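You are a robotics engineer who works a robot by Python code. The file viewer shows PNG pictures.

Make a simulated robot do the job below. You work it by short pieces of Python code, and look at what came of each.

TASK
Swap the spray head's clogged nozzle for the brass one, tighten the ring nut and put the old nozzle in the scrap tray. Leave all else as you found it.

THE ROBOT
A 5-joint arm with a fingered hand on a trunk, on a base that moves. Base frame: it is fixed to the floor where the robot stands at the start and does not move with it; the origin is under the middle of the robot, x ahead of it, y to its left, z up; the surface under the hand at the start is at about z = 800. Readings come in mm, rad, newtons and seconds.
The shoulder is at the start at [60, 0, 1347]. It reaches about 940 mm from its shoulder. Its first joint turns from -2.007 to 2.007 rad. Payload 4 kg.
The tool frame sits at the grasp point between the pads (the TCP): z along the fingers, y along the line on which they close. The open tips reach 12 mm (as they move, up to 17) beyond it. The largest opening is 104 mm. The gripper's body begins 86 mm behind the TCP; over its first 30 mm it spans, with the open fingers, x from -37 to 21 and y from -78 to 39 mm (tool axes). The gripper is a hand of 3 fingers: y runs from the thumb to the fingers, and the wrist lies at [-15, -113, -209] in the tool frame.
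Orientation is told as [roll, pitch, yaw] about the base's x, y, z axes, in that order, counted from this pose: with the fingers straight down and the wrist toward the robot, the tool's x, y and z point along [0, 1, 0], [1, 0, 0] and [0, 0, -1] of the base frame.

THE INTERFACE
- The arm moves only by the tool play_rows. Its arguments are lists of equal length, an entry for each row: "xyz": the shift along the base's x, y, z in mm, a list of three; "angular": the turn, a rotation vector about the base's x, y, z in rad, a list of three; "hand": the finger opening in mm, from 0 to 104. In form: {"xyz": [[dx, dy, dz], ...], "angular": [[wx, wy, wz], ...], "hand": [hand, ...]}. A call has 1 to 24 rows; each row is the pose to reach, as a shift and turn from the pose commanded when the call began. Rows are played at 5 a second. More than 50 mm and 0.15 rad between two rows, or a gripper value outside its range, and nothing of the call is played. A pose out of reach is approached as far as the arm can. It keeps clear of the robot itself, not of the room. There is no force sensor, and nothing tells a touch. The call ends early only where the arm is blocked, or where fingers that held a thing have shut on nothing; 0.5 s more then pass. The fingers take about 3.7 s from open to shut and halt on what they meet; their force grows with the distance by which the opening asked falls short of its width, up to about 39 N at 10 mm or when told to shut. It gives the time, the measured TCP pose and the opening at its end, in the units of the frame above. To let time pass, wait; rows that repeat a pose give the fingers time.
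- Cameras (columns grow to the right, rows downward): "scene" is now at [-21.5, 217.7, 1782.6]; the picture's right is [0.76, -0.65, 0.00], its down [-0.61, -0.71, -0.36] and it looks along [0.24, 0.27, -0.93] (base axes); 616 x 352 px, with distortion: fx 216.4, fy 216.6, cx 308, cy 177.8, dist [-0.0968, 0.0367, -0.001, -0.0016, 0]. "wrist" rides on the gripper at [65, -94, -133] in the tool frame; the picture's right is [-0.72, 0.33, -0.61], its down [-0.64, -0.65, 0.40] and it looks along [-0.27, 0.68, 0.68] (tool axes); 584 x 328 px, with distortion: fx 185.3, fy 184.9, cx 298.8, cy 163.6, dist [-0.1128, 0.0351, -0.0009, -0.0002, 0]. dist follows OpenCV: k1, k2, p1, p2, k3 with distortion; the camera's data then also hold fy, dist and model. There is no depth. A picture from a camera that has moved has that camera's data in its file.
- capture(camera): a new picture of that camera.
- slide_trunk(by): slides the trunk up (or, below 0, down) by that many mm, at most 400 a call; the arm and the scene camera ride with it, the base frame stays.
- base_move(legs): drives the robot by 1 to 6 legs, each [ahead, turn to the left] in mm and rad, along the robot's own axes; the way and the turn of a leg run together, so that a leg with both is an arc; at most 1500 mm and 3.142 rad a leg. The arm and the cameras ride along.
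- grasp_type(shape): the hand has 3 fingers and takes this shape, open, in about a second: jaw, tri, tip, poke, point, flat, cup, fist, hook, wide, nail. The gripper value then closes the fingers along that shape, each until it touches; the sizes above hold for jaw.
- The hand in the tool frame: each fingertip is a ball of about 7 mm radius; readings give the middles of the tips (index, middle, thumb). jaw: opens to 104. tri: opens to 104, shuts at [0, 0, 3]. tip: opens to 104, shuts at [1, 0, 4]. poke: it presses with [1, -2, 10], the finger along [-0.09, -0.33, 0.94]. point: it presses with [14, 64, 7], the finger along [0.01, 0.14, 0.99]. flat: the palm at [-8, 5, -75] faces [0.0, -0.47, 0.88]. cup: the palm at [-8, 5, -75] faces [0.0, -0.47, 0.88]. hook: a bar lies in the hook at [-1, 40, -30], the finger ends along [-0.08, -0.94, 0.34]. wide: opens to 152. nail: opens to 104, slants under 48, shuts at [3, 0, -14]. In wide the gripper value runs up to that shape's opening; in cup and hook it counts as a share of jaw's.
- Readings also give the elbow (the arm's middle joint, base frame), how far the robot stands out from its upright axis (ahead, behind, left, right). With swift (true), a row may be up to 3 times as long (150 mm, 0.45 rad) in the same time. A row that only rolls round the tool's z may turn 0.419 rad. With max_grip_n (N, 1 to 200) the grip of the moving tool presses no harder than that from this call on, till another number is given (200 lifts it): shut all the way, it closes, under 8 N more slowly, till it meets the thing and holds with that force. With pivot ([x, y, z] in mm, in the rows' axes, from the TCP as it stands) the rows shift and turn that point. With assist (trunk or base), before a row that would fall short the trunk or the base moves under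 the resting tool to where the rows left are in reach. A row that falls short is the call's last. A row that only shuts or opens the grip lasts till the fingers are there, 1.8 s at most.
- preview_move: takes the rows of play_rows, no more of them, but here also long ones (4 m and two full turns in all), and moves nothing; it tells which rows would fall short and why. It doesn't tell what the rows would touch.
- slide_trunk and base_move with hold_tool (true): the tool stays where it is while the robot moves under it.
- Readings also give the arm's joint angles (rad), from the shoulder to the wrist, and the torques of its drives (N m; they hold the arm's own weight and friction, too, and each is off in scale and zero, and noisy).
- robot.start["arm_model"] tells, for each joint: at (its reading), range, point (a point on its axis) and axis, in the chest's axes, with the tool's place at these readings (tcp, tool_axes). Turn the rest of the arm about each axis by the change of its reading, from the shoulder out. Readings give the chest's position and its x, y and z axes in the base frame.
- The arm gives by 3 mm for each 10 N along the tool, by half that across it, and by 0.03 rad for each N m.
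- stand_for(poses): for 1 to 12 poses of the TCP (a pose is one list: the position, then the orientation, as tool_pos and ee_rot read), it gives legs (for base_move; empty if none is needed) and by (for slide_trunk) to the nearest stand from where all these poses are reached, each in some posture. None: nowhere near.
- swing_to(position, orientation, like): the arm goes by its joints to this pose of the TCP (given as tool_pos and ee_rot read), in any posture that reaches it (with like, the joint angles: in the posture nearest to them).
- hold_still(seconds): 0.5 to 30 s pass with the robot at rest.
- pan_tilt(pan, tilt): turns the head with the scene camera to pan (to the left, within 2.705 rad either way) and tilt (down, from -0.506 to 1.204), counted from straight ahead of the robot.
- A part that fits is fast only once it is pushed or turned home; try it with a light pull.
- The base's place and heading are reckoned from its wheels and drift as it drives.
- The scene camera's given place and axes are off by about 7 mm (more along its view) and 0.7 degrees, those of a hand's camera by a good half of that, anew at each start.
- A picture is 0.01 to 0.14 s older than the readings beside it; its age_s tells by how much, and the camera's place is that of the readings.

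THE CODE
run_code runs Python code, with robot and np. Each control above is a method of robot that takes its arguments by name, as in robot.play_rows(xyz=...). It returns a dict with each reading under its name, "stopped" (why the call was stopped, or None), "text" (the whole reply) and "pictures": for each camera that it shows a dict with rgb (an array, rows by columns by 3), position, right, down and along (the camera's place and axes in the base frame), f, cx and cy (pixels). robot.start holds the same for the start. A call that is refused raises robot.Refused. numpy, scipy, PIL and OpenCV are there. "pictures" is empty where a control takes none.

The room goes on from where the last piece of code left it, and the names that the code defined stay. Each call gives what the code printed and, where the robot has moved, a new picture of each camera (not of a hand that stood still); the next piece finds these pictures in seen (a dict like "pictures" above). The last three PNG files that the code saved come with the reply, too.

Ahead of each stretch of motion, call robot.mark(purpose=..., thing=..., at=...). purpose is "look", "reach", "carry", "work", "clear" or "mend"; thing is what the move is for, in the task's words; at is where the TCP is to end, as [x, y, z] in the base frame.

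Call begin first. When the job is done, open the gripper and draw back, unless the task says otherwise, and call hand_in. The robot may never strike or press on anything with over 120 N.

Request:
begin()

```text
The code runs in /workdir/runs/start0.
time: 0.0
tool_pos: [366.9, 247.1, 1022.0]
ee_rot: [0.047, -0.497, 0.594]
width: 103.8
shape: jaw
fingertips: [[6.2, 58.0, 2.9], [-11.1, 59.0, 3.7], [0.2, -59.5, 1.7]]
joint angles: [-0.634, 1.037, 0.0, 2.545, 0.0, -1.585, 0.045]
joint torques: [0.12, -19.18, 1.35, 1.94, 0.04, -0.76, 0.14]
elbow: [311.4, 182.0, 1486.6]
trunk travel left (down, up): [-860.0, 130.0]
robot x, y, heading: [-0.1, -3.4, 0.003]
stands out: [431.0, 286.0, 326.0, 326.0]
chest position: [0.5, 0.5, 1346.4]
chest axes: [[1.0, 0.0, 0.0], [0.0, 1.0, -0.0002], [0.0, 0.0002, 1.0]]
head pan, tilt: [0.859, 1.201]
at 0 s; pictures: scene, wrist
```

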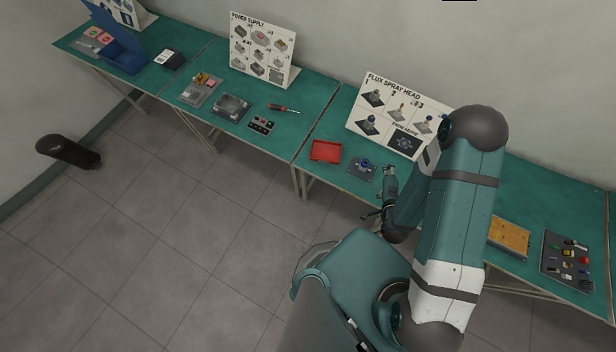

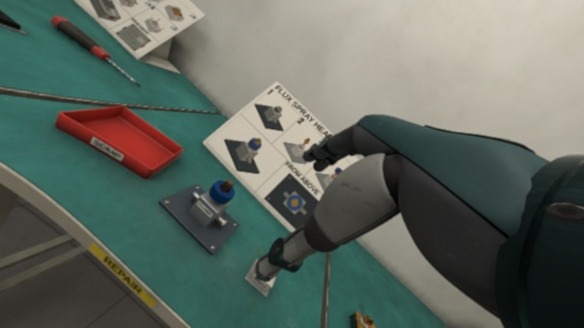

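```python
import numpy as np, cv2
from PIL import Image
st=robot.start
print({k:(v if k not in('pictures','text') else None) for k,v in st.items()})
for k,p in st['pictures'].items():
    print(k,{a:(b if a!='rgb' else b.shape) for a,b in p.items()})
def crop(p,box,s=6,name='c.png'):
    im=Image.fromarray(p['rgb']).crop(box)
    im=im.resize((im.width*s,im.height*s),Image.BICUBIC); im.save(name)
crop(st['pictures']['scene'],(290,60,470,210),6,'a.png')
crop(st['pictures']['wrist'],(140,70,400,328),4,'b.png')
```

```text
{'stopped': None, 'text': None, 'time': 0.0, 'tool_pos': [366.9, 247.1, 1022.0], 'ee_rot': [0.047, -0.497, 0.594], 'width': 103.8, 'shape': 'jaw', 'fingertips': [[6.2, 58.0, 2.9], [-11.1, 59.0, 3.7], [0.2, -59.5, 1.7]], 'joint angles': [-0.634, 1.037, 0.0, 2.545, 0.0, -1.585, 0.045], 'joint torques': [0.12, -19.18, 1.35, 1.94, 0.04, -0.76, 0.14], 'elbow': [311.4, 182.0, 1486.6], 'trunk travel left (down, up)': [-860.0, 130.0], 'robot x, y, heading': [-0.1, -3.4, 0.003], 'stands out': [431.0, 286.0, 326.0, 326.0], 'chest position': [0.5, 0.5, 1346.4], 'chest axes': [[1.0, 0.0, 0.0], [0.0, 1.0, -0.0002], [0.0, 0.0002, 1.0]], 'head pan, tilt': [0.859, 1.201], 'pictures': None, 'arm_model': {'at': [-0.63373, 1.0369, 0.0, 2.54504, 0.0, -1.58511, 0.04485], 'range': [[-1.95477, 1.95477], [-0.31416, 2.70526], [0.0, 0.0], [0.03491, 2.56563], [0.0, 0.0], [-2.00713, 2.00713], [-3.00197, 3.00197]], 'point': [[60.0, -0.2, -99.9], [60.0, -0.2, 0.1], [130.6, 51.7, 51.9], [310.7, 184.0, 140.6], [299.0, 175.4, 22.0], [216.1, 114.6, -196.1], [267.5, 152.3, -225.0]], 'axis': [[0.0, 0.0002, -1.0], [-0.5922, 0.8058, 0.0001], [0.0, 0.0, 0.0], [-0.5922, 0.8058, 0.0001], [0.0, 0.0, 0.0], [-0.5922, 0.8058, 0.0001], [0.7338, 0.5393, -0.4132]], 'slides': [False, False, False, False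, False, False, False], 'tcp': [367.5, 246.5, -324.9], 'tool_axes': [[-0.5767, 0.816, 0.0409], [0.7285, 0.4909, 0.4779], [0.3699, 0.3054, -0.8775]]}}
scene {'position': array([ -21.5,  217.7, 1782.6]), 'right': array([ 7.570e-01, -6.534e-01,  1.000e-04]), 'down': array([-0.609 , -0.7056, -0.3622]), 'along': array([ 0.2368,  0.2741, -0.9321]), 'f': 216.4, 'cx': 308.0, 'cy': 177.8, 'fy': 216.6, 'dist': array([-0.0968,  0.0367, -0.001 , -0.0016,  0.    ]), 'model': 'radial', 'age_s': 0.025, 'rgb': (352, 616, 3)}
wrist {'position': array([ 212.6,  213.5, 1095.2]), 'right': array([ 0.4254, -0.615 ,  0.6639]), 'down': array([ 0.0423, -0.7193, -0.6934]), 'along': array([ 0.904 ,  0.3231, -0.28  ]), 'f': 185.3, 'cx': 298.8, 'cy': 163.6, 'fy': 184.9, 'dist': array([-0.1128,  0.0351, -0.0009, -0.0002,  0.    ]), 'model': 'radial', 'age_s': 0.037, 'rgb': (328, 584, 3)}
at 0 s; pictures: a.png, b.png
```

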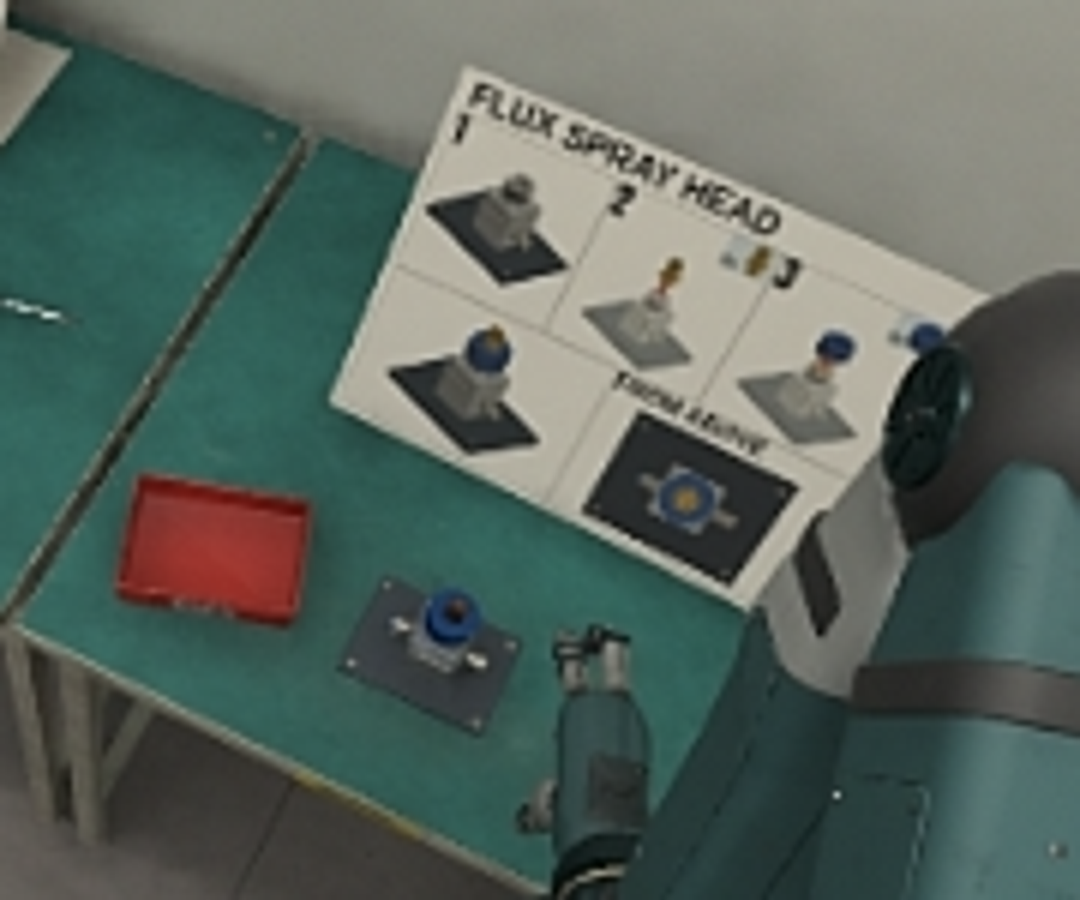

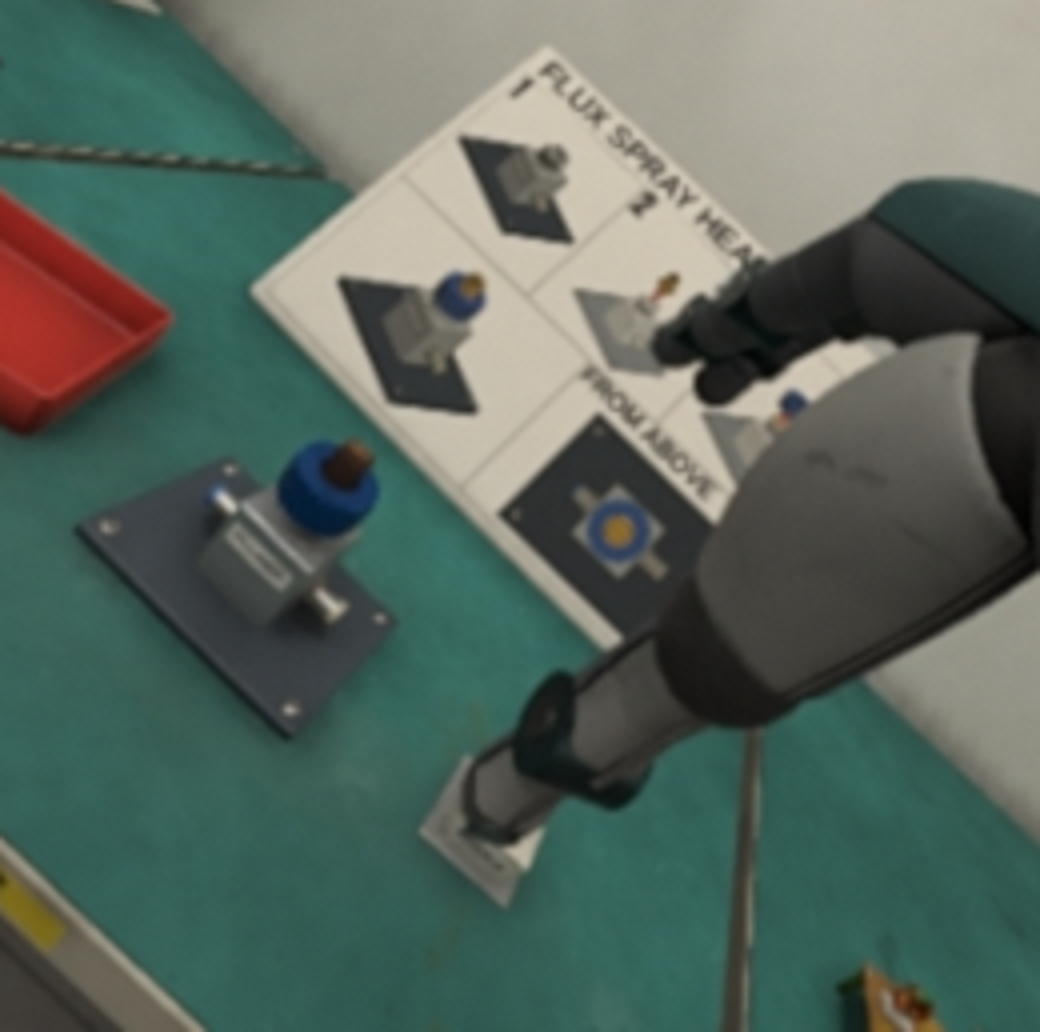

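```python
from scipy.spatial.transform import Rotation as Rot
from scipy.optimize import least_squares
def Kof(p): return np.array([[p['f'],0,p['cx']],[0,p['fy'],p['cy']],[0,0,1.]])
def Rof(p): return np.array([p['right'],p['down'],p['along']])
def ray(p,uv):
    n=cv2.undistortPointsIter(np.array([[uv]],float),Kof(p),np.array(p['dist']),None,None,(cv2.TERM_CRITERIA_COUNT|cv2.TERM_CRITERIA_EPS,100,1e-9))[0,0]
    d=Rof(p).T@np.array([n[0],n[1],1]); return d/np.linalg.norm(d)
def onz(p,uv,z):
    d=ray(p,uv); o=np.array(p['position']); return o+d*(z-o[2])/d[2]
def proj(p,X):
    X=np.atleast_2d(np.array(X,float)); c=(X-p['position'])@Rof(p).T
    return cv2.projectPoints(c,np.zeros(3),np.zeros(3),Kof(p),np.array(p['dist']))[0][:,0]
def tri(obs):
    A=np.zeros((3,3));b=np.zeros(3)
    for p,uv in obs:
        d=ray(p,uv);M=np.eye(3)-np.outer(d,d);A+=M;b+=M@p['position']
    X=np.linalg.solve(A,b)
    return X,[np.round(proj(p,X)[0]-uv,1) for p,uv in obs]
S0=st['pictures']['scene'];W0=st['pictures']['wrist']
def ca(x,y): return (290+(x+.5)/6-.5,60+(y+.5)/6-.5)
def cb(x,y): return (140+(x+.5)/4-.5,70+(y+.5)/4-.5)
np.set_printoptions(precision=3,suppress=True)
for n,a,b in [('nozzle top',(459,604),(358,452)),('screw FL',(351,663),(108,526)),('screw BL',(388,587),(230,467)),('screw BR',(512,646),(381,619)),('screw FR',(476,723),(290,709)),('card BL',(330,402),(251,291)),('card TL',(466,66),(547,46)),('tray BR',(312,500),(172,318))]:
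    print(n,tri([(S0,ca(*a)),(W0,cb(*b))]))
for b in [(420,830),(506,906),(468,757)]: print(onz(W0,cb(*b),800))
for a in [(140,476),(312,500),(297,620),(117,595)]: print('tray',onz(S0,ca(*a),820))
for a in [(15,625),(545,890)]: print('edge',onz(S0,ca(*a),800))
crop(S0,(440,160,616,330),6,'a.png')
crop(W0,(0,0,584,328),2,'b.png')
```

```text
nozzle top (array([459.829, 371.212, 895.706]), [array([-0.5, -0. ]), array([1.1, 0.4])])
screw FL (array([397.667, 406.904, 809.78 ]), [array([-0.6,  0.3]), array([ 2.3, -0. ])])
screw BL (array([472.62 , 436.453, 807.695]), [array([-0.5,  0.1]), array([1.2, 0.2])])
screw BR (array([521.295, 331.8  , 795.022]), [array([-0.3, -0.1]), array([0.6, 0.3])])
screw FR (array([450.009, 305.533, 788.104]), [array([-0.5, -0.1]), array([1.2, 0.5])])
card BL (array([567.972, 601.515, 803.535]), [array([-0.4,  0.1]), array([0.8, 0.2])])
card TL (array([ 706.52 ,  646.357, 1067.746]), [array([ 0.2, -0. ]), array([-0.2, -0.1])])
tray BR (array([470.162, 532.001, 827.676]), [array([-0.7,  0.3]), array([1.9, 0.3])])
[466.029 228.435 800.   ]
[484.024 178.883 800.   ]
[514.789 244.122 800.   ]
tray [382.358 646.516 820.   ]
tray [478.234 533.219 820.   ]
tray [390.025 460.234 820.   ]
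tray [293.073 573.673 820.   ]
edge [217.089 615.632 800.   ]
edge [386.146 170.396 800.   ]
at 0 s; pictures: a.png, b.png
```

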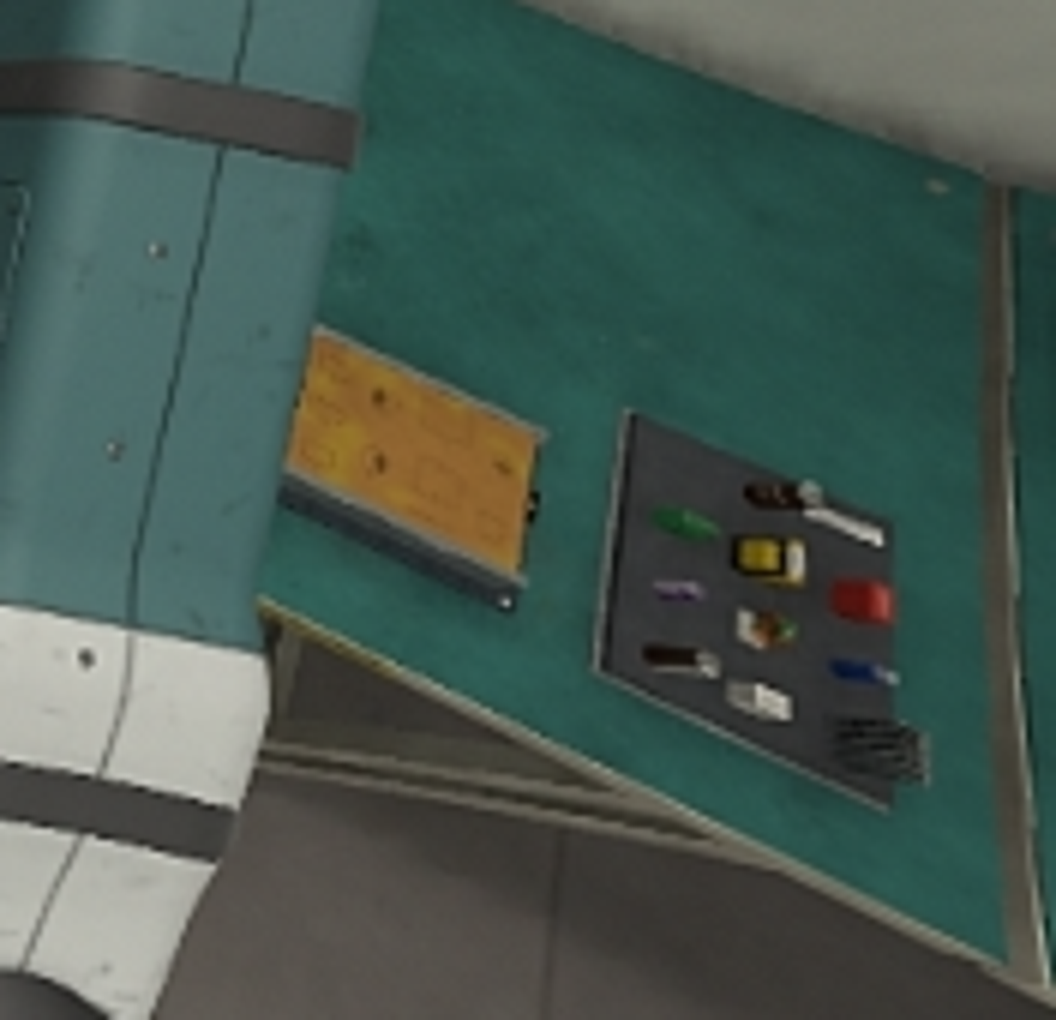

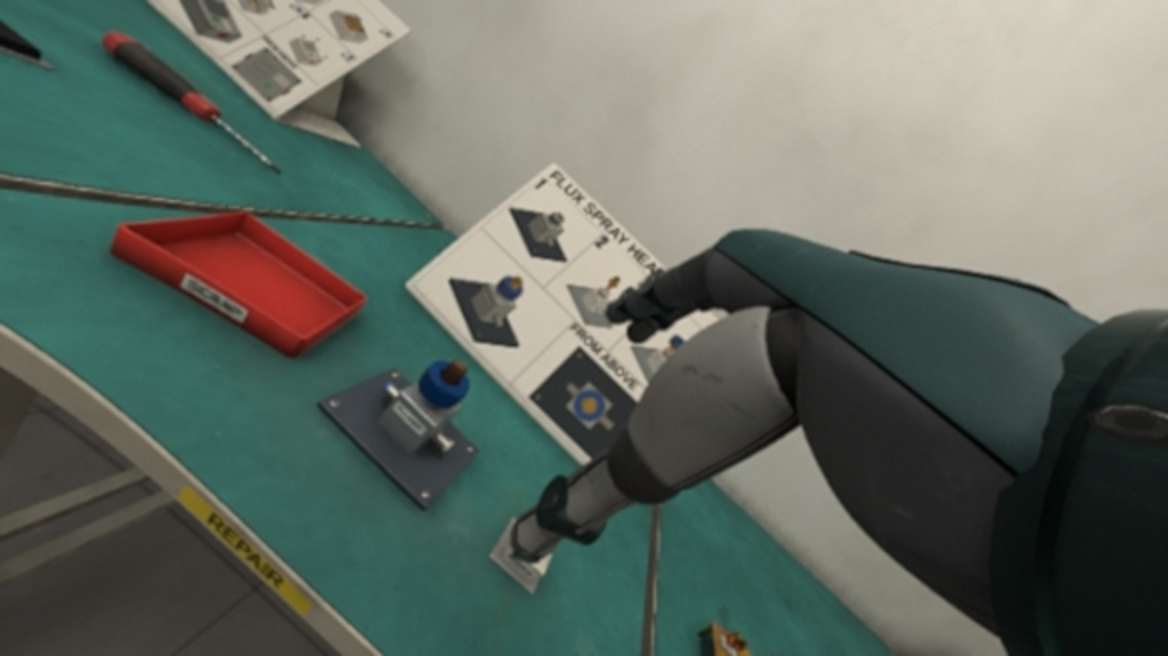

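```python
AM=st['arm_model']; R0=np.array([[0,1,0],[1,0,0],[0,0,-1.]]).T
def Rtool(e): return Rot.from_euler('xyz',e).as_matrix()@R0
def eul(R): return Rot.from_matrix(R@R0.T).as_euler('xyz')
print(Rtool(st['ee_rot']).T)
chest=np.array(st['chest position'])
JI=[0,1,3,5,6]
def fk(q7,ch=None):
    ch=chest if ch is None else ch
    p=np.array(AM['tcp']);R=Rot.from_matrix(np.array(AM['tool_axes']).T).as_matrix()
    for i in JI[::-1]:
        a=np.array(AM['axis'][i]);a=a/np.linalg.norm(a);o=np.array(AM['point'][i])
        Q=Rot.from_rotvec(a*(q7[i]-AM['at'][i])).as_matrix()
        p=o+Q@(p-o);R=Q@R
    return p+ch,R
Rt=np.array(AM['tool_axes'])
AX=Rt@np.array(AM['axis'][6]); WR=Rt@(np.array(AM['point'][5])-AM['tcp'])
print('roll axis in tool',AX,'wrist',WR)
SH=np.array([60.5,0.3])
def Rpose(p,psi=0.,pitch=0.):
    """feasible orientation at TCP p: closing line at psi from the arm's plane, raised by pitch"""
    az=np.arctan2(p[1]-SH[1],p[0]-SH[0])
    def mk(az,t): return Rot.from_euler('z',az+psi).as_matrix()@Rot.from_euler('y',pitch).as_matrix()@Rot.from_euler('x',t).as_matrix()@R0
    def f(v):
        R=mk(*v);n=np.array([-np.sin(v[0]),np.cos(v[0]),0]);w=p+R@WR
        return [n@(R@AX)*100,n[:2]@(w[:2]-SH)]
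    v=least_squares(f,[az,0]).x
    return mk(*v)
for psi in [-40,-30,-20,0,20,30,40]:
    R=Rpose(np.array([460,370,875.]),np.radians(psi)); print(psi,np.degrees(eul(R)))
P=np.array(st['tool_pos']);Rc=Rtool(st['ee_rot'])
rows=[]
for p,psi in [([440,350,960],0),([460,370,875],0),([460,370,875],-15),([460,370,875],-30),([460,370,875],0),([460,370,875],30)]:
    p=np.array(p,float);R=Rpose(p,np.radians(psi));rows.append((p-P,Rot.from_matrix(R@Rc.T).as_rotvec()))
r=robot.preview_move(xyz=[list(a) for a,b in rows],angular=[list(b) for a,b in rows],hand=[70]*len(rows))
print(r['text'])
```

```text
[[-0.578  0.815  0.041]
 [ 0.728  0.492  0.477]
 [ 0.368  0.305 -0.878]]
roll axis in tool [-0.     0.602  0.799] wrist [ -15.05  -113.491 -209.307]
-40 [39.219  0.    -1.154]
-30 [25.789  0.     9.216]
-20 [15.919  0.    19.756]
0 [ 0.001  0.    41.197]
20 [-15.917   0.     62.942]
30 [-25.787   0.     73.873]
40 [-39.217   0.     84.834]
every row is in reach
fingertips at the last pose, as now bent (base frame): [[473.0, 426.0, 870.0], [488.0, 423.0, 876.0], [445.0, 313.0, 873.0]]
at 0 s; pictures: scene, wrist
```

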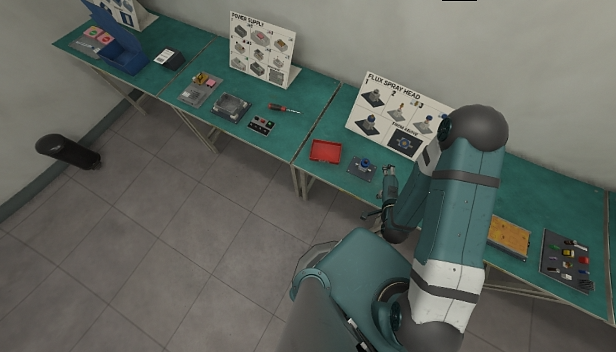

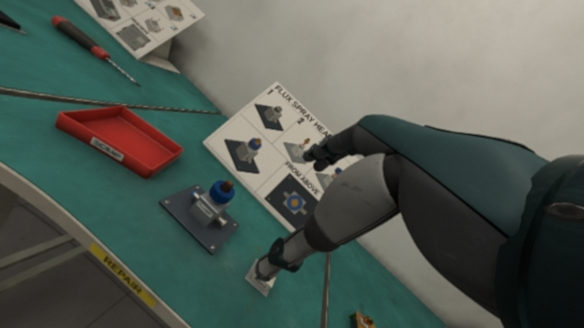

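```python
C={'p':np.array(st['tool_pos'],float),'R':Rtool(st['ee_rot']),'psi':np.radians(-2.5),'pitch':-0.497,'hand':104.}
LOG=[];PICS={}
def brief(r):
    R=Rtool(r['ee_rot'])
    print('t',r['time'],'pos',r['tool_pos'],'err',np.round(np.array(r['tool_pos'])-C['p'],1),'roterr',np.round(np.degrees(Rot.from_matrix(R@C['R'].T).as_rotvec()),2),'w',r['width'],'stop',r['stopped'])
    print('   tips',r['fingertips'],'tq',r['joint torques'])
def play(poses,quiet=False,**kw):
    """poses: list of (p,R,hand)"""
    r=None
    for i in range(0,len(poses),24):
        ch=poses[i:i+24]
        r=robot.play_rows(xyz=[[float(v) for v in p-C['p']] for p,R,h in ch],angular=[[float(v) for v in Rot.from_matrix(R@C['R'].T).as_rotvec()] for p,R,h in ch],hand=[float(h) for p,R,h in ch],**kw)
        C['p'],C['R'],C['hand']=ch[-1][0].copy(),ch[-1][1].copy(),ch[-1][2]
        LOG.append((dict(C),{k:v for k,v in r.items() if k!='pictures'}))
        if not quiet or r['stopped']: brief(r)
        if r['stopped']: print(r['text']);break
    return r
def seg(a,b,n,ease=True):
    """a,b: (p,psi,pitch,hand)"""
    out=[]
    for i in range(1,n+1):
        s=i/n
        if ease: s=0.5*s+0.5*(3*s*s-2*s**3)
        p=np.array(a[0],float)*(1-s)+np.array(b[0],float)*s
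        out.append((p,Rpose(p,a[1]*(1-s)+b[1]*s,a[2]*(1-s)+b[2]*s),b[3]))
    return out
def cur(): return (C['p'],C['psi'],C['pitch'],C['hand'])
def go(p,psi=0.,pitch=0.,hand=None,n=6,**kw):
    hand=C['hand'] if hand is None else hand
    r=play(seg(cur(),(p,psi,pitch,hand),n),**kw);C['psi']=psi;C['pitch']=pitch
    return r
PICS['S0']=S0;PICS['W0']=W0;RD={'W0':st}
def keep(name,r):
    PICS['W'+name]=r['pictures']['wrist'];PICS['S'+name]=r['pictures']['scene'];RD['W'+name]=r
robot.mark(purpose='reach',thing='ring nut',at=[460,370,875])
r=go([432,335,965],0,-0.12,hand=84,n=7)
print(r['text']);print(r['pictures'].keys())
```

```text
t 1.9 pos [432.6, 334.0, 965.9] err [ 0.6 -1.   0.9] roterr [-0.33 -0.13  0.18] w 82.9 stop None
   tips [[6.1, 49.2, 3.7], [-11.4, 49.0, 3.8], [0.7, -50.1, 3.1]] tq [-0.09, -23.36, 1.44, -1.59, 0.04, -0.77, 0.11]
time: 1.9
tool_pos: [432.6, 334.0, 965.9]
ee_rot: [-0.006, -0.118, 0.707]
width: 82.9
shape: jaw
fingertips: [[6.1, 49.2, 3.7], [-11.4, 49.0, 3.8], [0.7, -50.1, 3.1]]
joint angles: [-0.702, 0.962, 0.0, 2.107, 0.0, -0.691, -0.007]
joint torques: [-0.09, -23.36, 1.44, -1.59, 0.04, -0.77, 0.11]
elbow: [290.1, 193.6, 1508.3]
joints allow a turn about the tool's z of: [0.0, 0.0]
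trunk travel left (down, up): [-860.0, 130.0]
robot x, y, heading: [-0.1, -3.4, 0.003]
stands out: [498.0, 286.0, 383.0, 326.0]
chest position: [0.5, 0.5, 1346.4]
chest axes: [[1.0, 0.0, 0.0], [0.0, 1.0, -0.0001], [0.0, 0.0001, 1.0]]
head pan, tilt: [0.859, 1.201]
dict_keys([])
at 2 s; pictures: scene, wrist
```

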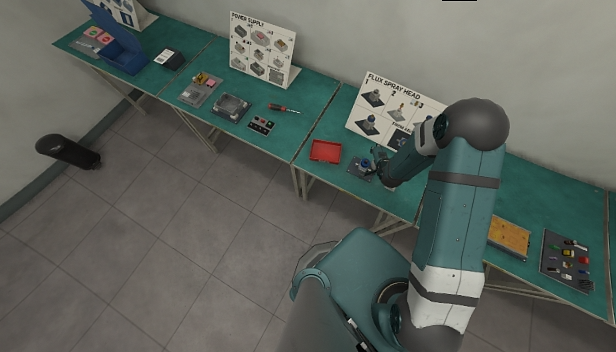

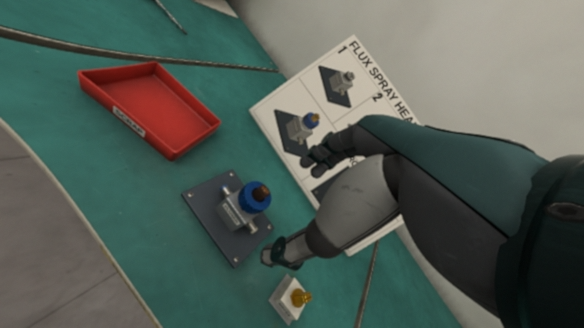

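```python
def snap(name,n=6,cam='wrist'):
    ims=[]
    for i in range(n):
        r=robot.capture(camera=cam);p=r['pictures'][cam];ims.append(p['rgb'].astype(float))
    p=dict(p);p['rgb']=np.clip(np.mean(ims,0)+.5,0,255).astype(np.uint8);PICS[name]=p;RD[name]={k:v for k,v in r.items() if k!='pictures'}
    print(name,'noise',np.std(ims[0]-ims[-1]).round(2),r.get('time'),r.get('tool_pos'),r.get('ee_rot'),r.get('width'))
    return p
from PIL import ImageDraw
def view(p,box,s=8,name='a.png',pts=None,lines=None,gamma=0.75,ret=False):
    a=(255*(p['rgb']/255.)**gamma).astype(np.uint8)
    im=Image.fromarray(a).crop(box);im=im.resize((im.width*s,im.height*s),Image.BICUBIC);d=ImageDraw.Draw(im)
    T=lambda u:((u[0]-box[0]+.5)*s-.5,(u[1]-box[1]+.5)*s-.5)
    for x in range((box[0]//10+1)*10,box[2],10): X=T((x,0))[0];d.line([(X,0),(X,6)],fill='yellow');d.text((X-8,8),str(x),fill='yellow')
    for y in range((box[1]//10+1)*10,box[3],10): Y=T((0,y))[1];d.line([(0,Y),(6,Y)],fill='yellow');d.text((8,Y-5),str(y),fill='yellow')
    if pts is not None:
        for u in pts: X,Y=T(u);d.ellipse([X-2,Y-2,X+2,Y+2],fill='red')
    if lines is not None:
        for L in lines: d.line([T(u) for u in L],fill=(255,60,255))
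    if ret: return im
    im.save(name)
W1=snap('W1',3)
view(W1,(170,155,290,275),8,'a.png')
view(W1,(255,258,325,328),12,'b.png')
view(W1,(245,30,420,190),6,'c.png')
```

```text
W1 noise 2.84 None None None None
at 2 s; pictures: a.png, b.png, c.png
```

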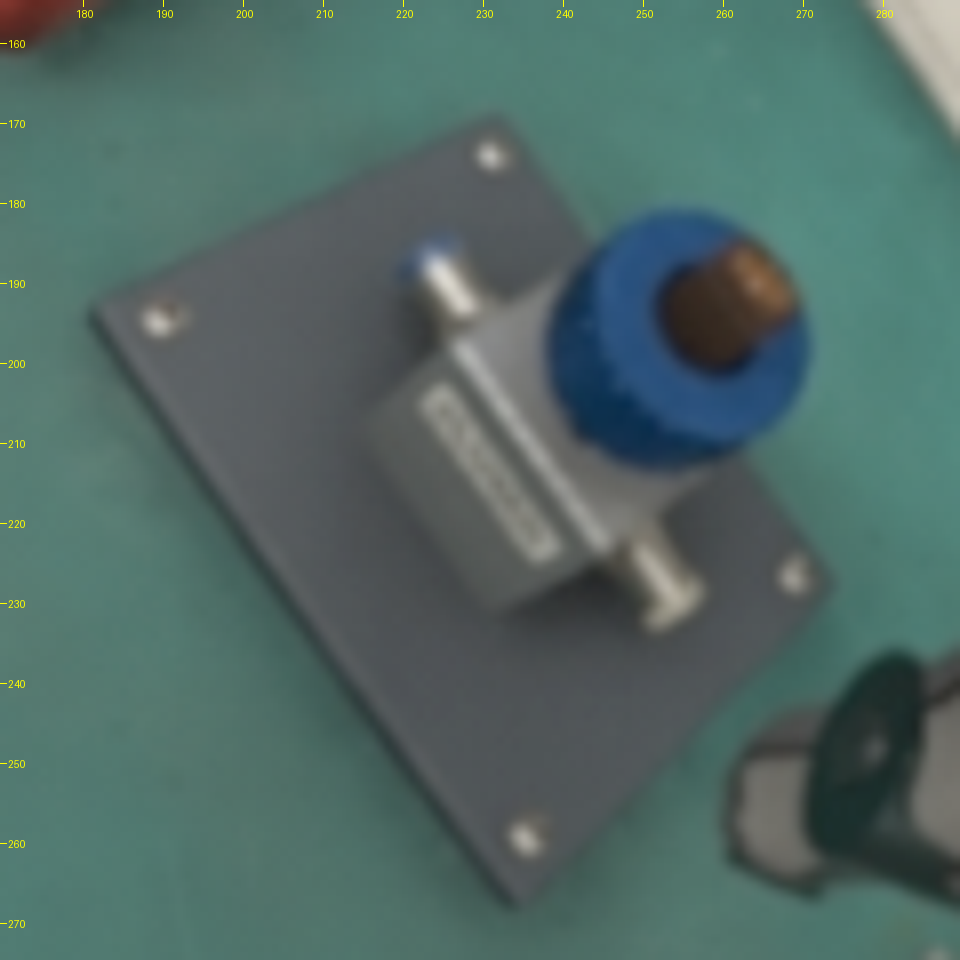

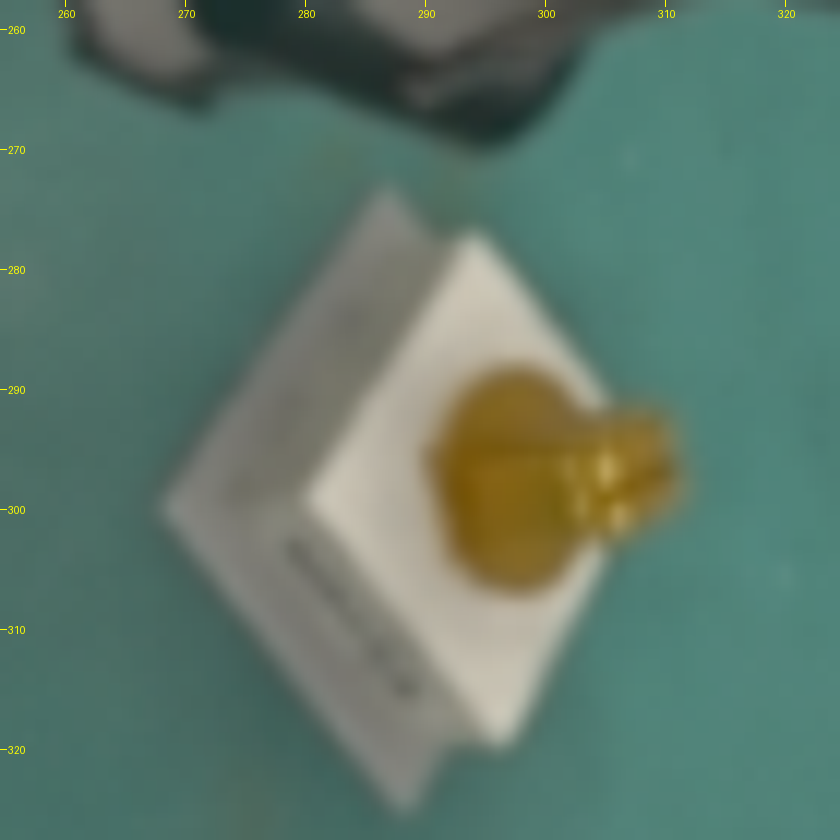

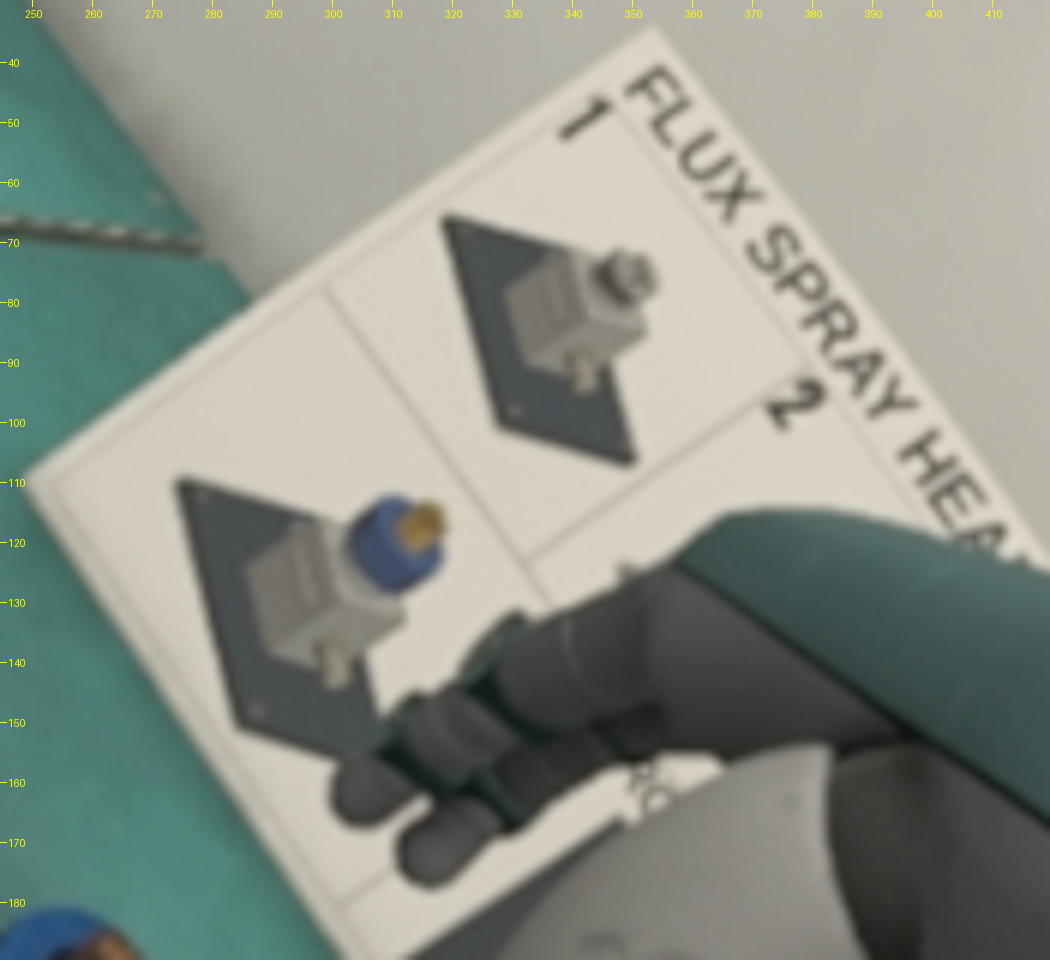

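```python
RD['W1']=LOG[-1][1]
def tipsW(rd): return np.array(rd['tool_pos'])+np.array(rd['fingertips'])@Rtool(rd['ee_rot']).T
def ball(p,X,r=7):
    d=X-p['position'];d/=np.linalg.norm(d);a=np.cross(d,[0,0,1.]);a/=np.linalg.norm(a);b=np.cross(d,a)
    t=np.linspace(0,2*np.pi,40)[:,None];return proj(p,X+r*(a*np.cos(t)+b*np.sin(t)))
def circ(p,c,r):
    t=np.linspace(0,2*np.pi,60);return proj(p,np.array(c)+r*np.c_[np.cos(t),np.sin(t),0*t])
view(W0,(150,165,260,265),9,'a.png')
view(W1,(240,130,380,280),7,'b.png',lines=[ball(W1,X) for X in tipsW(RD['W1'])])
view(W0,(235,130,375,300),6,'c.png',lines=[ball(W0,X) for X in tipsW(RD['W0'])])
for n,b,c in [('nozzle top',(358,452),(265,189.5)),('screw FL',(110,526),(190,194.5)),('screw BL',(231,467),(231.2,173.9)),('screw BR',(382,619),(269,226.5)),('screw FR',(291,709),(235.6,259)),('card BL',(251,291),(248.5,109)),('card TL',(547,46),(353.5,34))]:
    print(n,tri([(W0,cb(*b)),(W1,c)]))
for k in ['W0','W1']:
    R=Rtool(RD[k]['ee_rot']);print(R.T@(PICS[k]['position']-RD[k]['tool_pos']),Rof(PICS[k])@R)
```

```text
nozzle top (array([456.998, 369.864, 898.136]), [array([1. , 0.2]), array([-1.3, -0.4])])
screw FL (array([397.555, 408.984, 806.393]), [array([0.5, 0.2]), array([-0.5, -0.3])])
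screw BL (array([470.011, 434.99 , 809.632]), [array([0.6, 0.2]), array([-0.7, -0.4])])
screw BR (array([512.941, 328.663, 804.131]), [array([0.6, 0. ]), array([-0.6, -0.2])])
screw FR (array([436.269, 301.015, 805.857]), [array([0.7, 0.1]), array([-0.8, -0.2])])
card BL (array([584.105, 622.499, 788.074]), [array([-0., -0.]), array([0.1, 0. ])])
card TL (array([ 641.079,  588.511, 1072.16 ]), [array([ 0. , -0.3]), array([-0.1,  0.4])])
[  64.758  -94.029 -131.38 ] [[-0.72   0.324 -0.614]
 [-0.639 -0.654  0.405]
 [-0.27   0.684  0.678]]
[  63.818  -92.962 -130.534] [[-0.72   0.326 -0.612]
 [-0.64  -0.652  0.406]
 [-0.267  0.684  0.678]]
at 2 s; pictures: a.png, b.png, c.png
```

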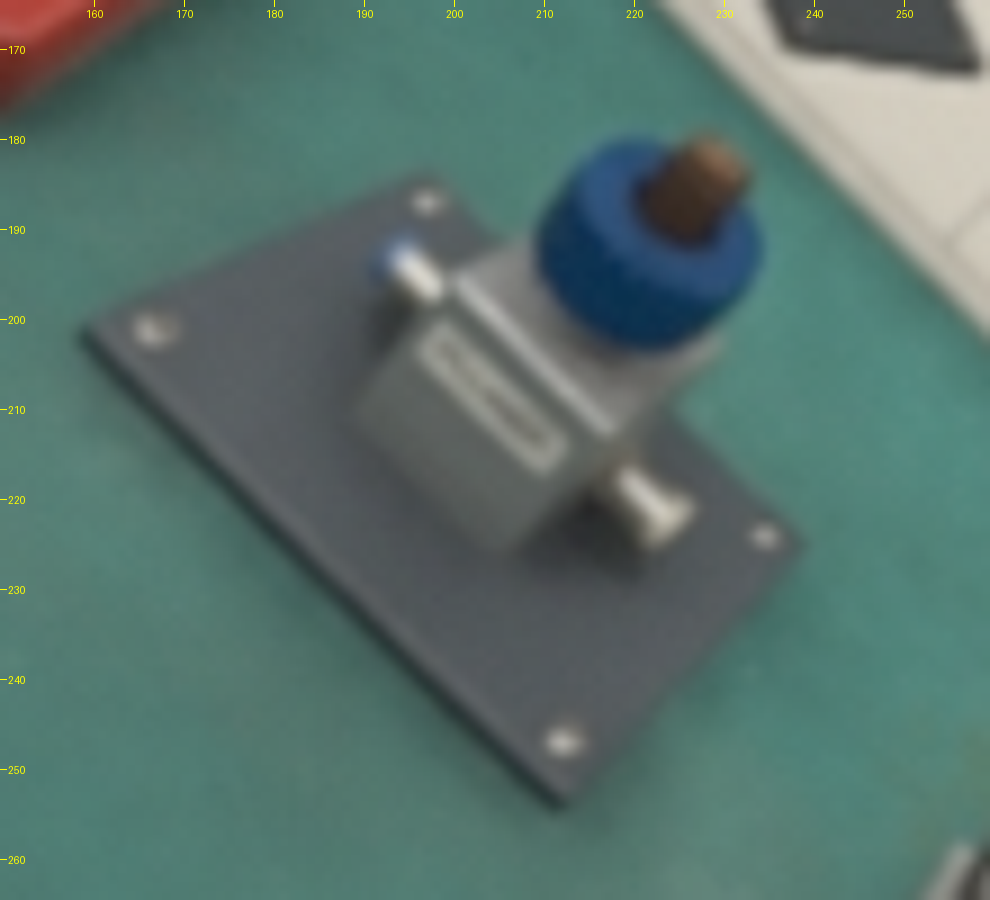

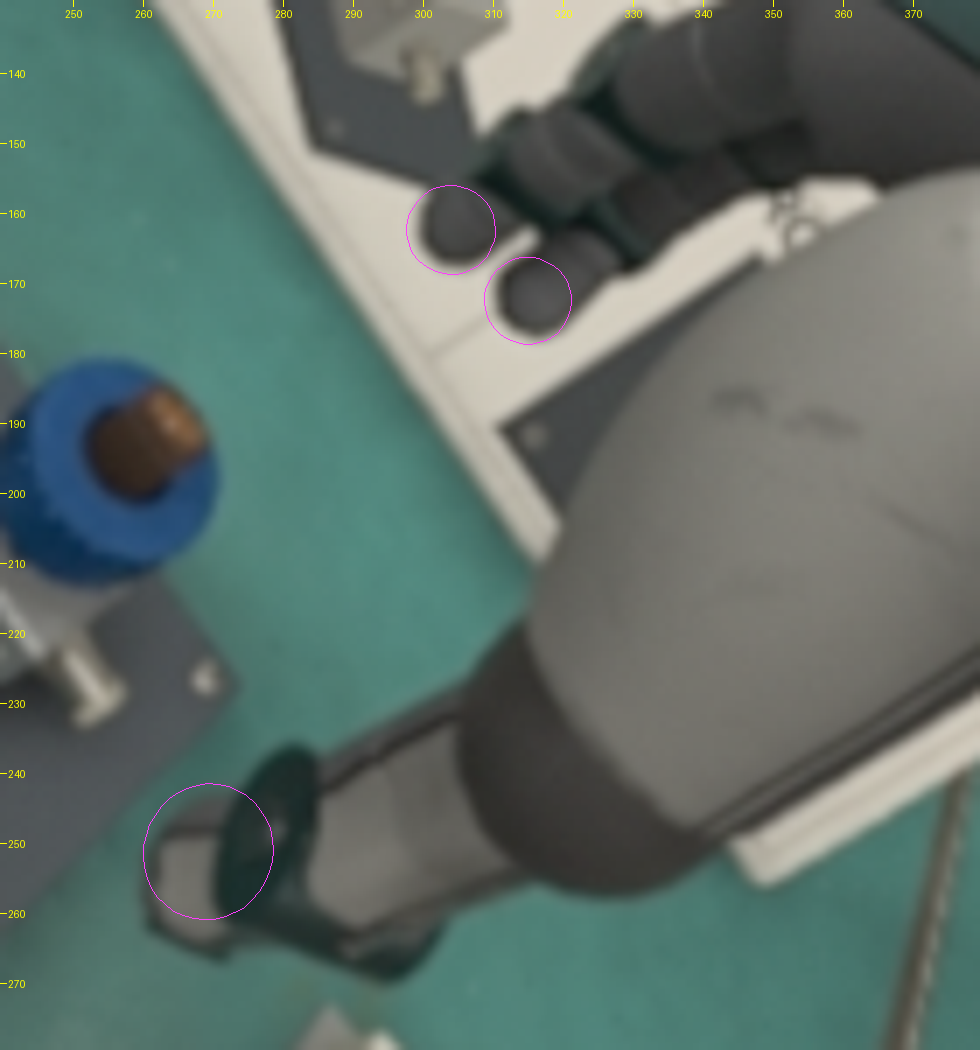

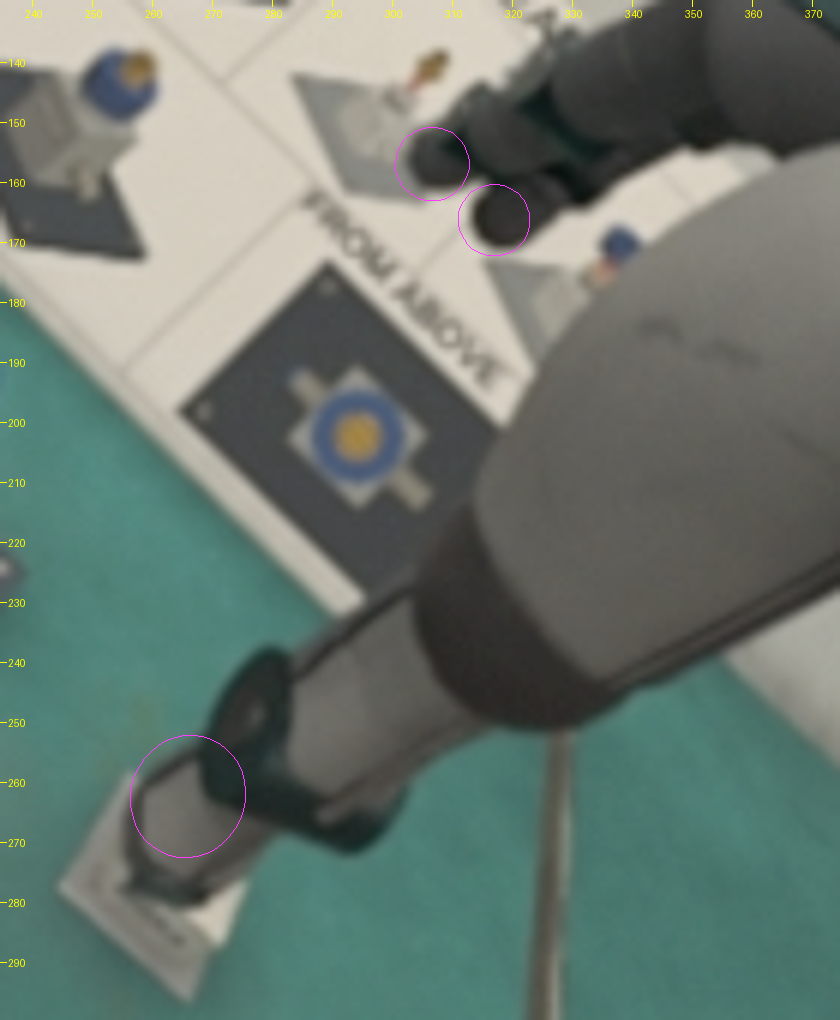

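```python
from scipy.spatial import ConvexHull
from scipy import ndimage as ndi
def bluepts(p,c,rad=30,s=6,thr=None):
    u=proj(p,c)[0];x0=max(0,int(u[0]-rad));y0=max(0,int(u[1]-rad))
    a=p['rgb'][y0:y0+2*rad,x0:x0+2*rad].astype(np.float32)
    a=cv2.resize(a,None,fx=s,fy=s,interpolation=cv2.INTER_CUBIC)
    b=a[...,2]-a[...,1]
    hi=np.percentile(b[b>12],60); t=(hi-4)/2 if thr is None else thr
    m=(b>t).astype(np.uint8)
    cs,_=cv2.findContours(m,cv2.RETR_EXTERNAL,cv2.CHAIN_APPROX_NONE)
    c_=max(cs,key=cv2.contourArea);h=cv2.convexHull(c_)
    q=np.array([v[0] for v in c_ if cv2.pointPolygonTest(h,(float(v[0][0]),float(v[0][1])),True)<1.3],float)
    return (q[::4]+.5)/s-.5+[x0,y0]
def sdist(poly,q):
    E=ConvexHull(poly).equations;return (q@E[:,:2].T+E[:,2]).max(1)
def cylsil(p,v): return np.vstack([circ(p,[v[0],v[1],v[2]],v[4]),circ(p,[v[0],v[1],v[2]-v[3]],v[4])])
def fitnut(ps,v0,free=(0,1,2,3,4),show=True):
    v0=np.array(v0,float);Q=[bluepts(p,v0[:3]-[0,0,8]) for p in ps];free=list(free)
    def f(x):
        v=v0.copy();v[free]=x;return np.concatenate([sdist(cylsil(p,v),q) for p,q in zip(ps,Q)])
    s=least_squares(f,v0[free],loss='soft_l1',f_scale=0.3,diff_step=1e-5);v=v0.copy();v[free]=s.x
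    if show:
        ims=[]
        for p,q in zip(ps,Q):
            u=proj(p,v[:3])[0].astype(int);ims.append(view(p,(u[0]-30,u[1]-30,u[0]+30,u[1]+30),9,pts=q[::3],lines=[circ(p,v[:3],v[4]),circ(p,v[:3]-[0,0,v[3]],v[4])],ret=True))
        tile(ims,'a.png')
    return v,np.std(s.fun)
def tile(ims,name,cols=3):
    w=max(i.width for i in ims);h=max(i.height for i in ims);cols=min(cols,len(ims));T=Image.new('RGB',(w*cols,h*((len(ims)+cols-1)//cols)))
    for k,i in enumerate(ims):T.paste(i,(w*(k%cols),h*(k//cols)))
    T.save(name)
print(fitnut([W0,W1],[456,369,880,18,20]))
```

```text
(array([456.602, 368.928, 882.735,  18.121,  20.224]), np.float64(0.8125680779673735))
at 2 s; pictures: a.png
```

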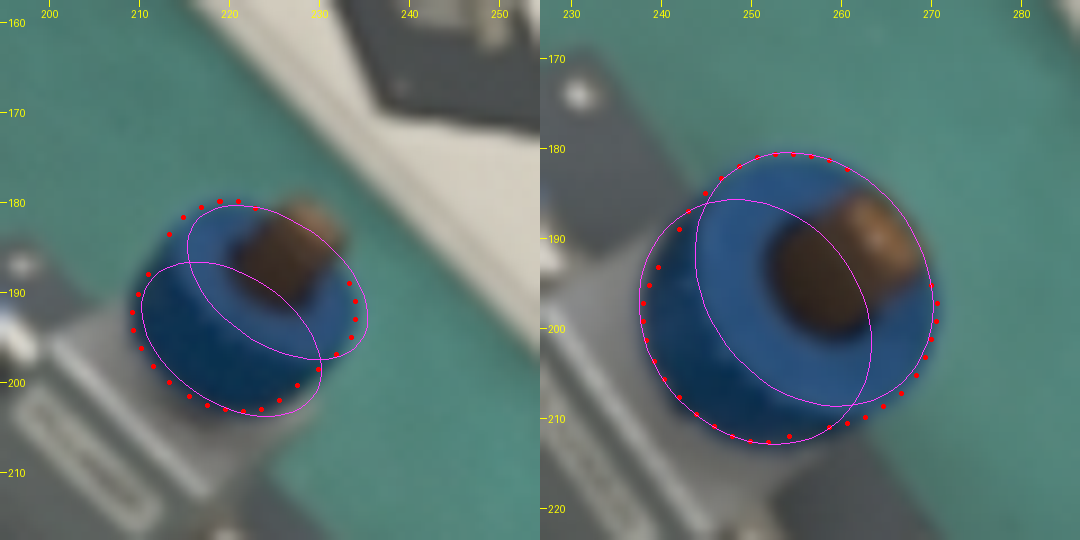

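```python
robot.mark(purpose='reach',thing='ring nut',at=[456.6,369,878])
r=robot.grasp_type(shape='tip');brief(r);C['hand']=104.
r=go([455,367,925],np.radians(-15),0,hand=62,n=6)
W2=snap('W2',3);RD['W2']=LOG[-1][1]
view(W2,(220,120,380,280),6,'b.png',lines=[ball(W2,X) for X in tipsW(RD['W2'])])
print(fitnut([W0,W1,W2],[456,369,880,18,20]))
```

```text
t 2.9 pos [432.6, 333.8, 965.9] err [ 0.6 -1.2  0.9] roterr [-0.22 -0.18  0.07] w 101.3 stop None
   tips [[0.4, 56.9, 3.3], [-8.5, -2.8, -44.6], [0.0, -59.3, 1.7]] tq [-0.15, -22.77, 0.81, -1.95, 0.07, -0.65, 0.11]
t 4.5 pos [456.8, 366.5, 925.9] err [ 1.8 -0.5  0.9] roterr [ 0.16  0.01 -0.19] w 64.4 stop None
   tips [[0.2, 37.7, 4.9], [-8.4, -4.5, -46.8], [0.2, -38.1, 2.8]] tq [0.2, -25.7, 1.45, -2.5, 0.06, -0.58, 0.1]
W2 noise 4.75 None None None None
(array([455.625, 367.734, 885.127,  18.204,  20.129]), np.float64(0.8465152104081142))
at 4 s; pictures: scene, wrist, b.png, a.png
```

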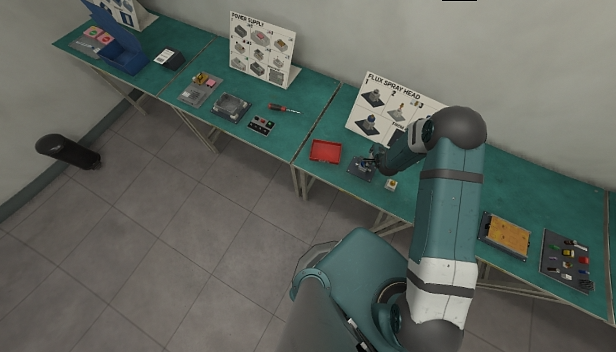

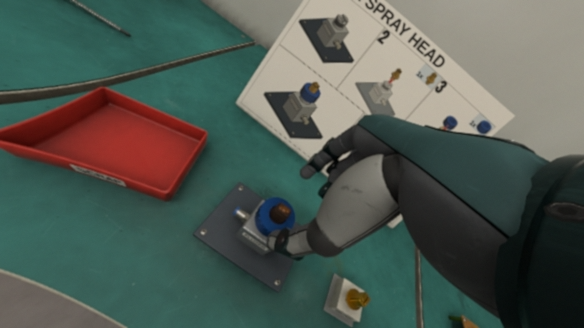

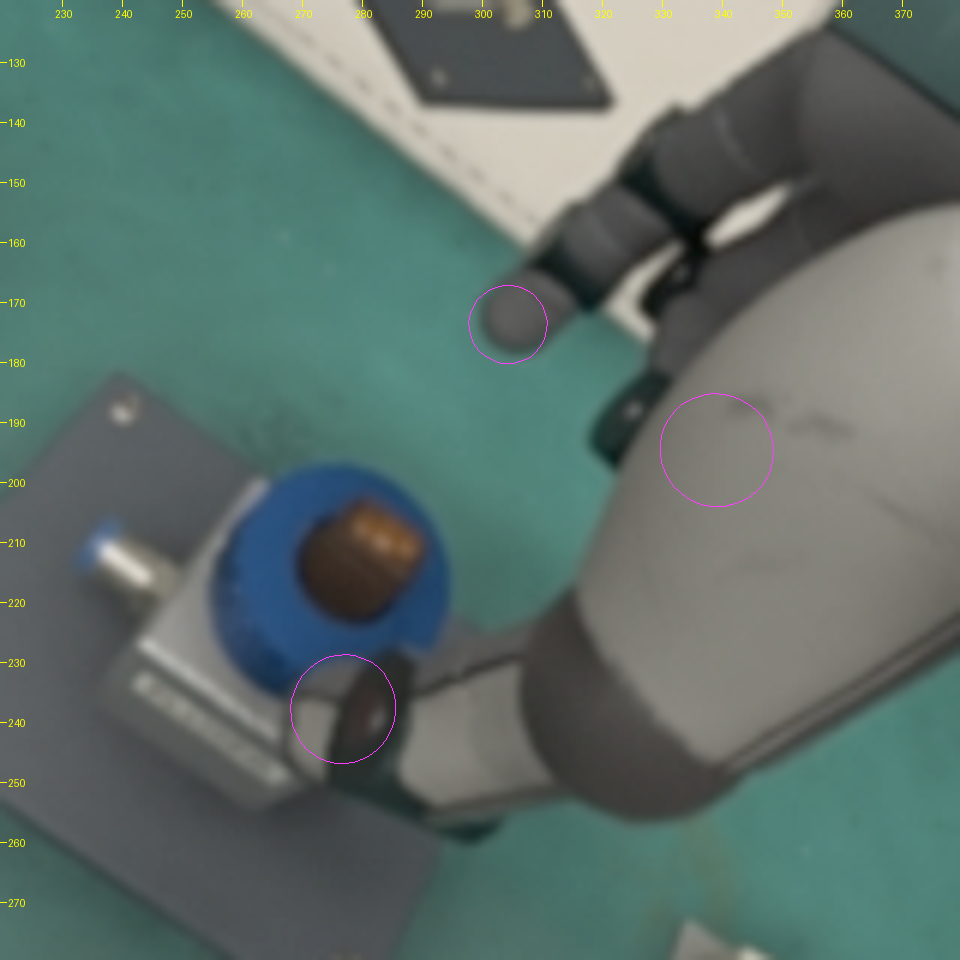

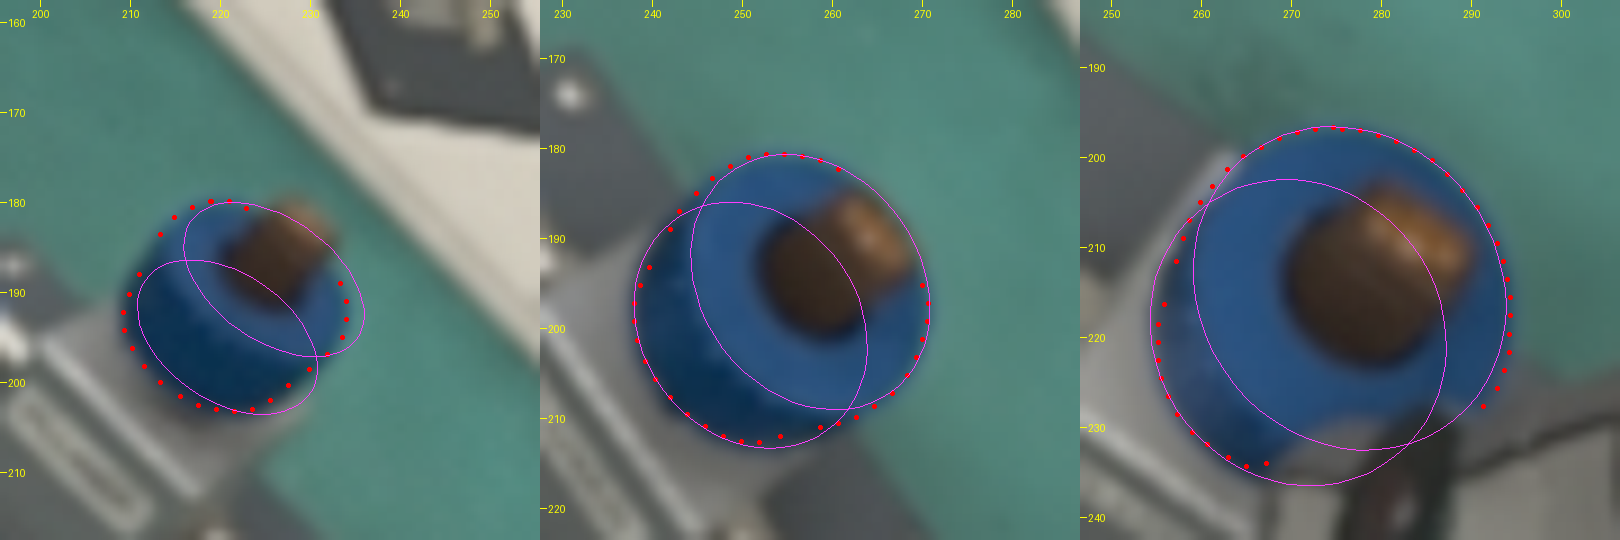

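```python
view(W2,(185,175,305,295),9,'a.png')
view(W2,(310,262,380,328),14,'b.png')
view(W2,(230,0,520,190),5,'c.png')
for k in ['W0','W1','W2']:
    R=Rtool(RD[k]['ee_rot']);print(R.T@(PICS[k]['position']-RD[k]['tool_pos']),np.degrees(Rot.from_matrix(Rof(PICS[k])@R).as_rotvec()))
    p,R2=fk(RD[k]['joint angles'],np.array(RD[k]['chest position']));print('  fk',p-RD[k]['tool_pos'],np.degrees(Rot.from_matrix(R2@R.T).as_rotvec()),RD[k]['chest position'])
```

```text
[  64.758  -94.029 -131.38 ] [  38.978  -47.977 -134.455]
  fk [ 1.009 -0.029 -0.556] [ 0.023 -0.059 -0.059] [0.5, 0.5, 1346.4]
[  63.818  -92.962 -130.534] [  38.73   -48.034 -134.414]
  fk [ 0.021  0.523 -1.518] [0.048 0.047 0.047] [0.5, 0.5, 1346.4]
[  65.291  -92.868 -130.803] [  39.05   -47.736 -134.33 ]
  fk [ 0.215  0.182 -1.284] [-0.215  0.162 -0.073] [0.6, 0.6, 1346.4]
at 4 s; pictures: a.png, b.png, c.png
```

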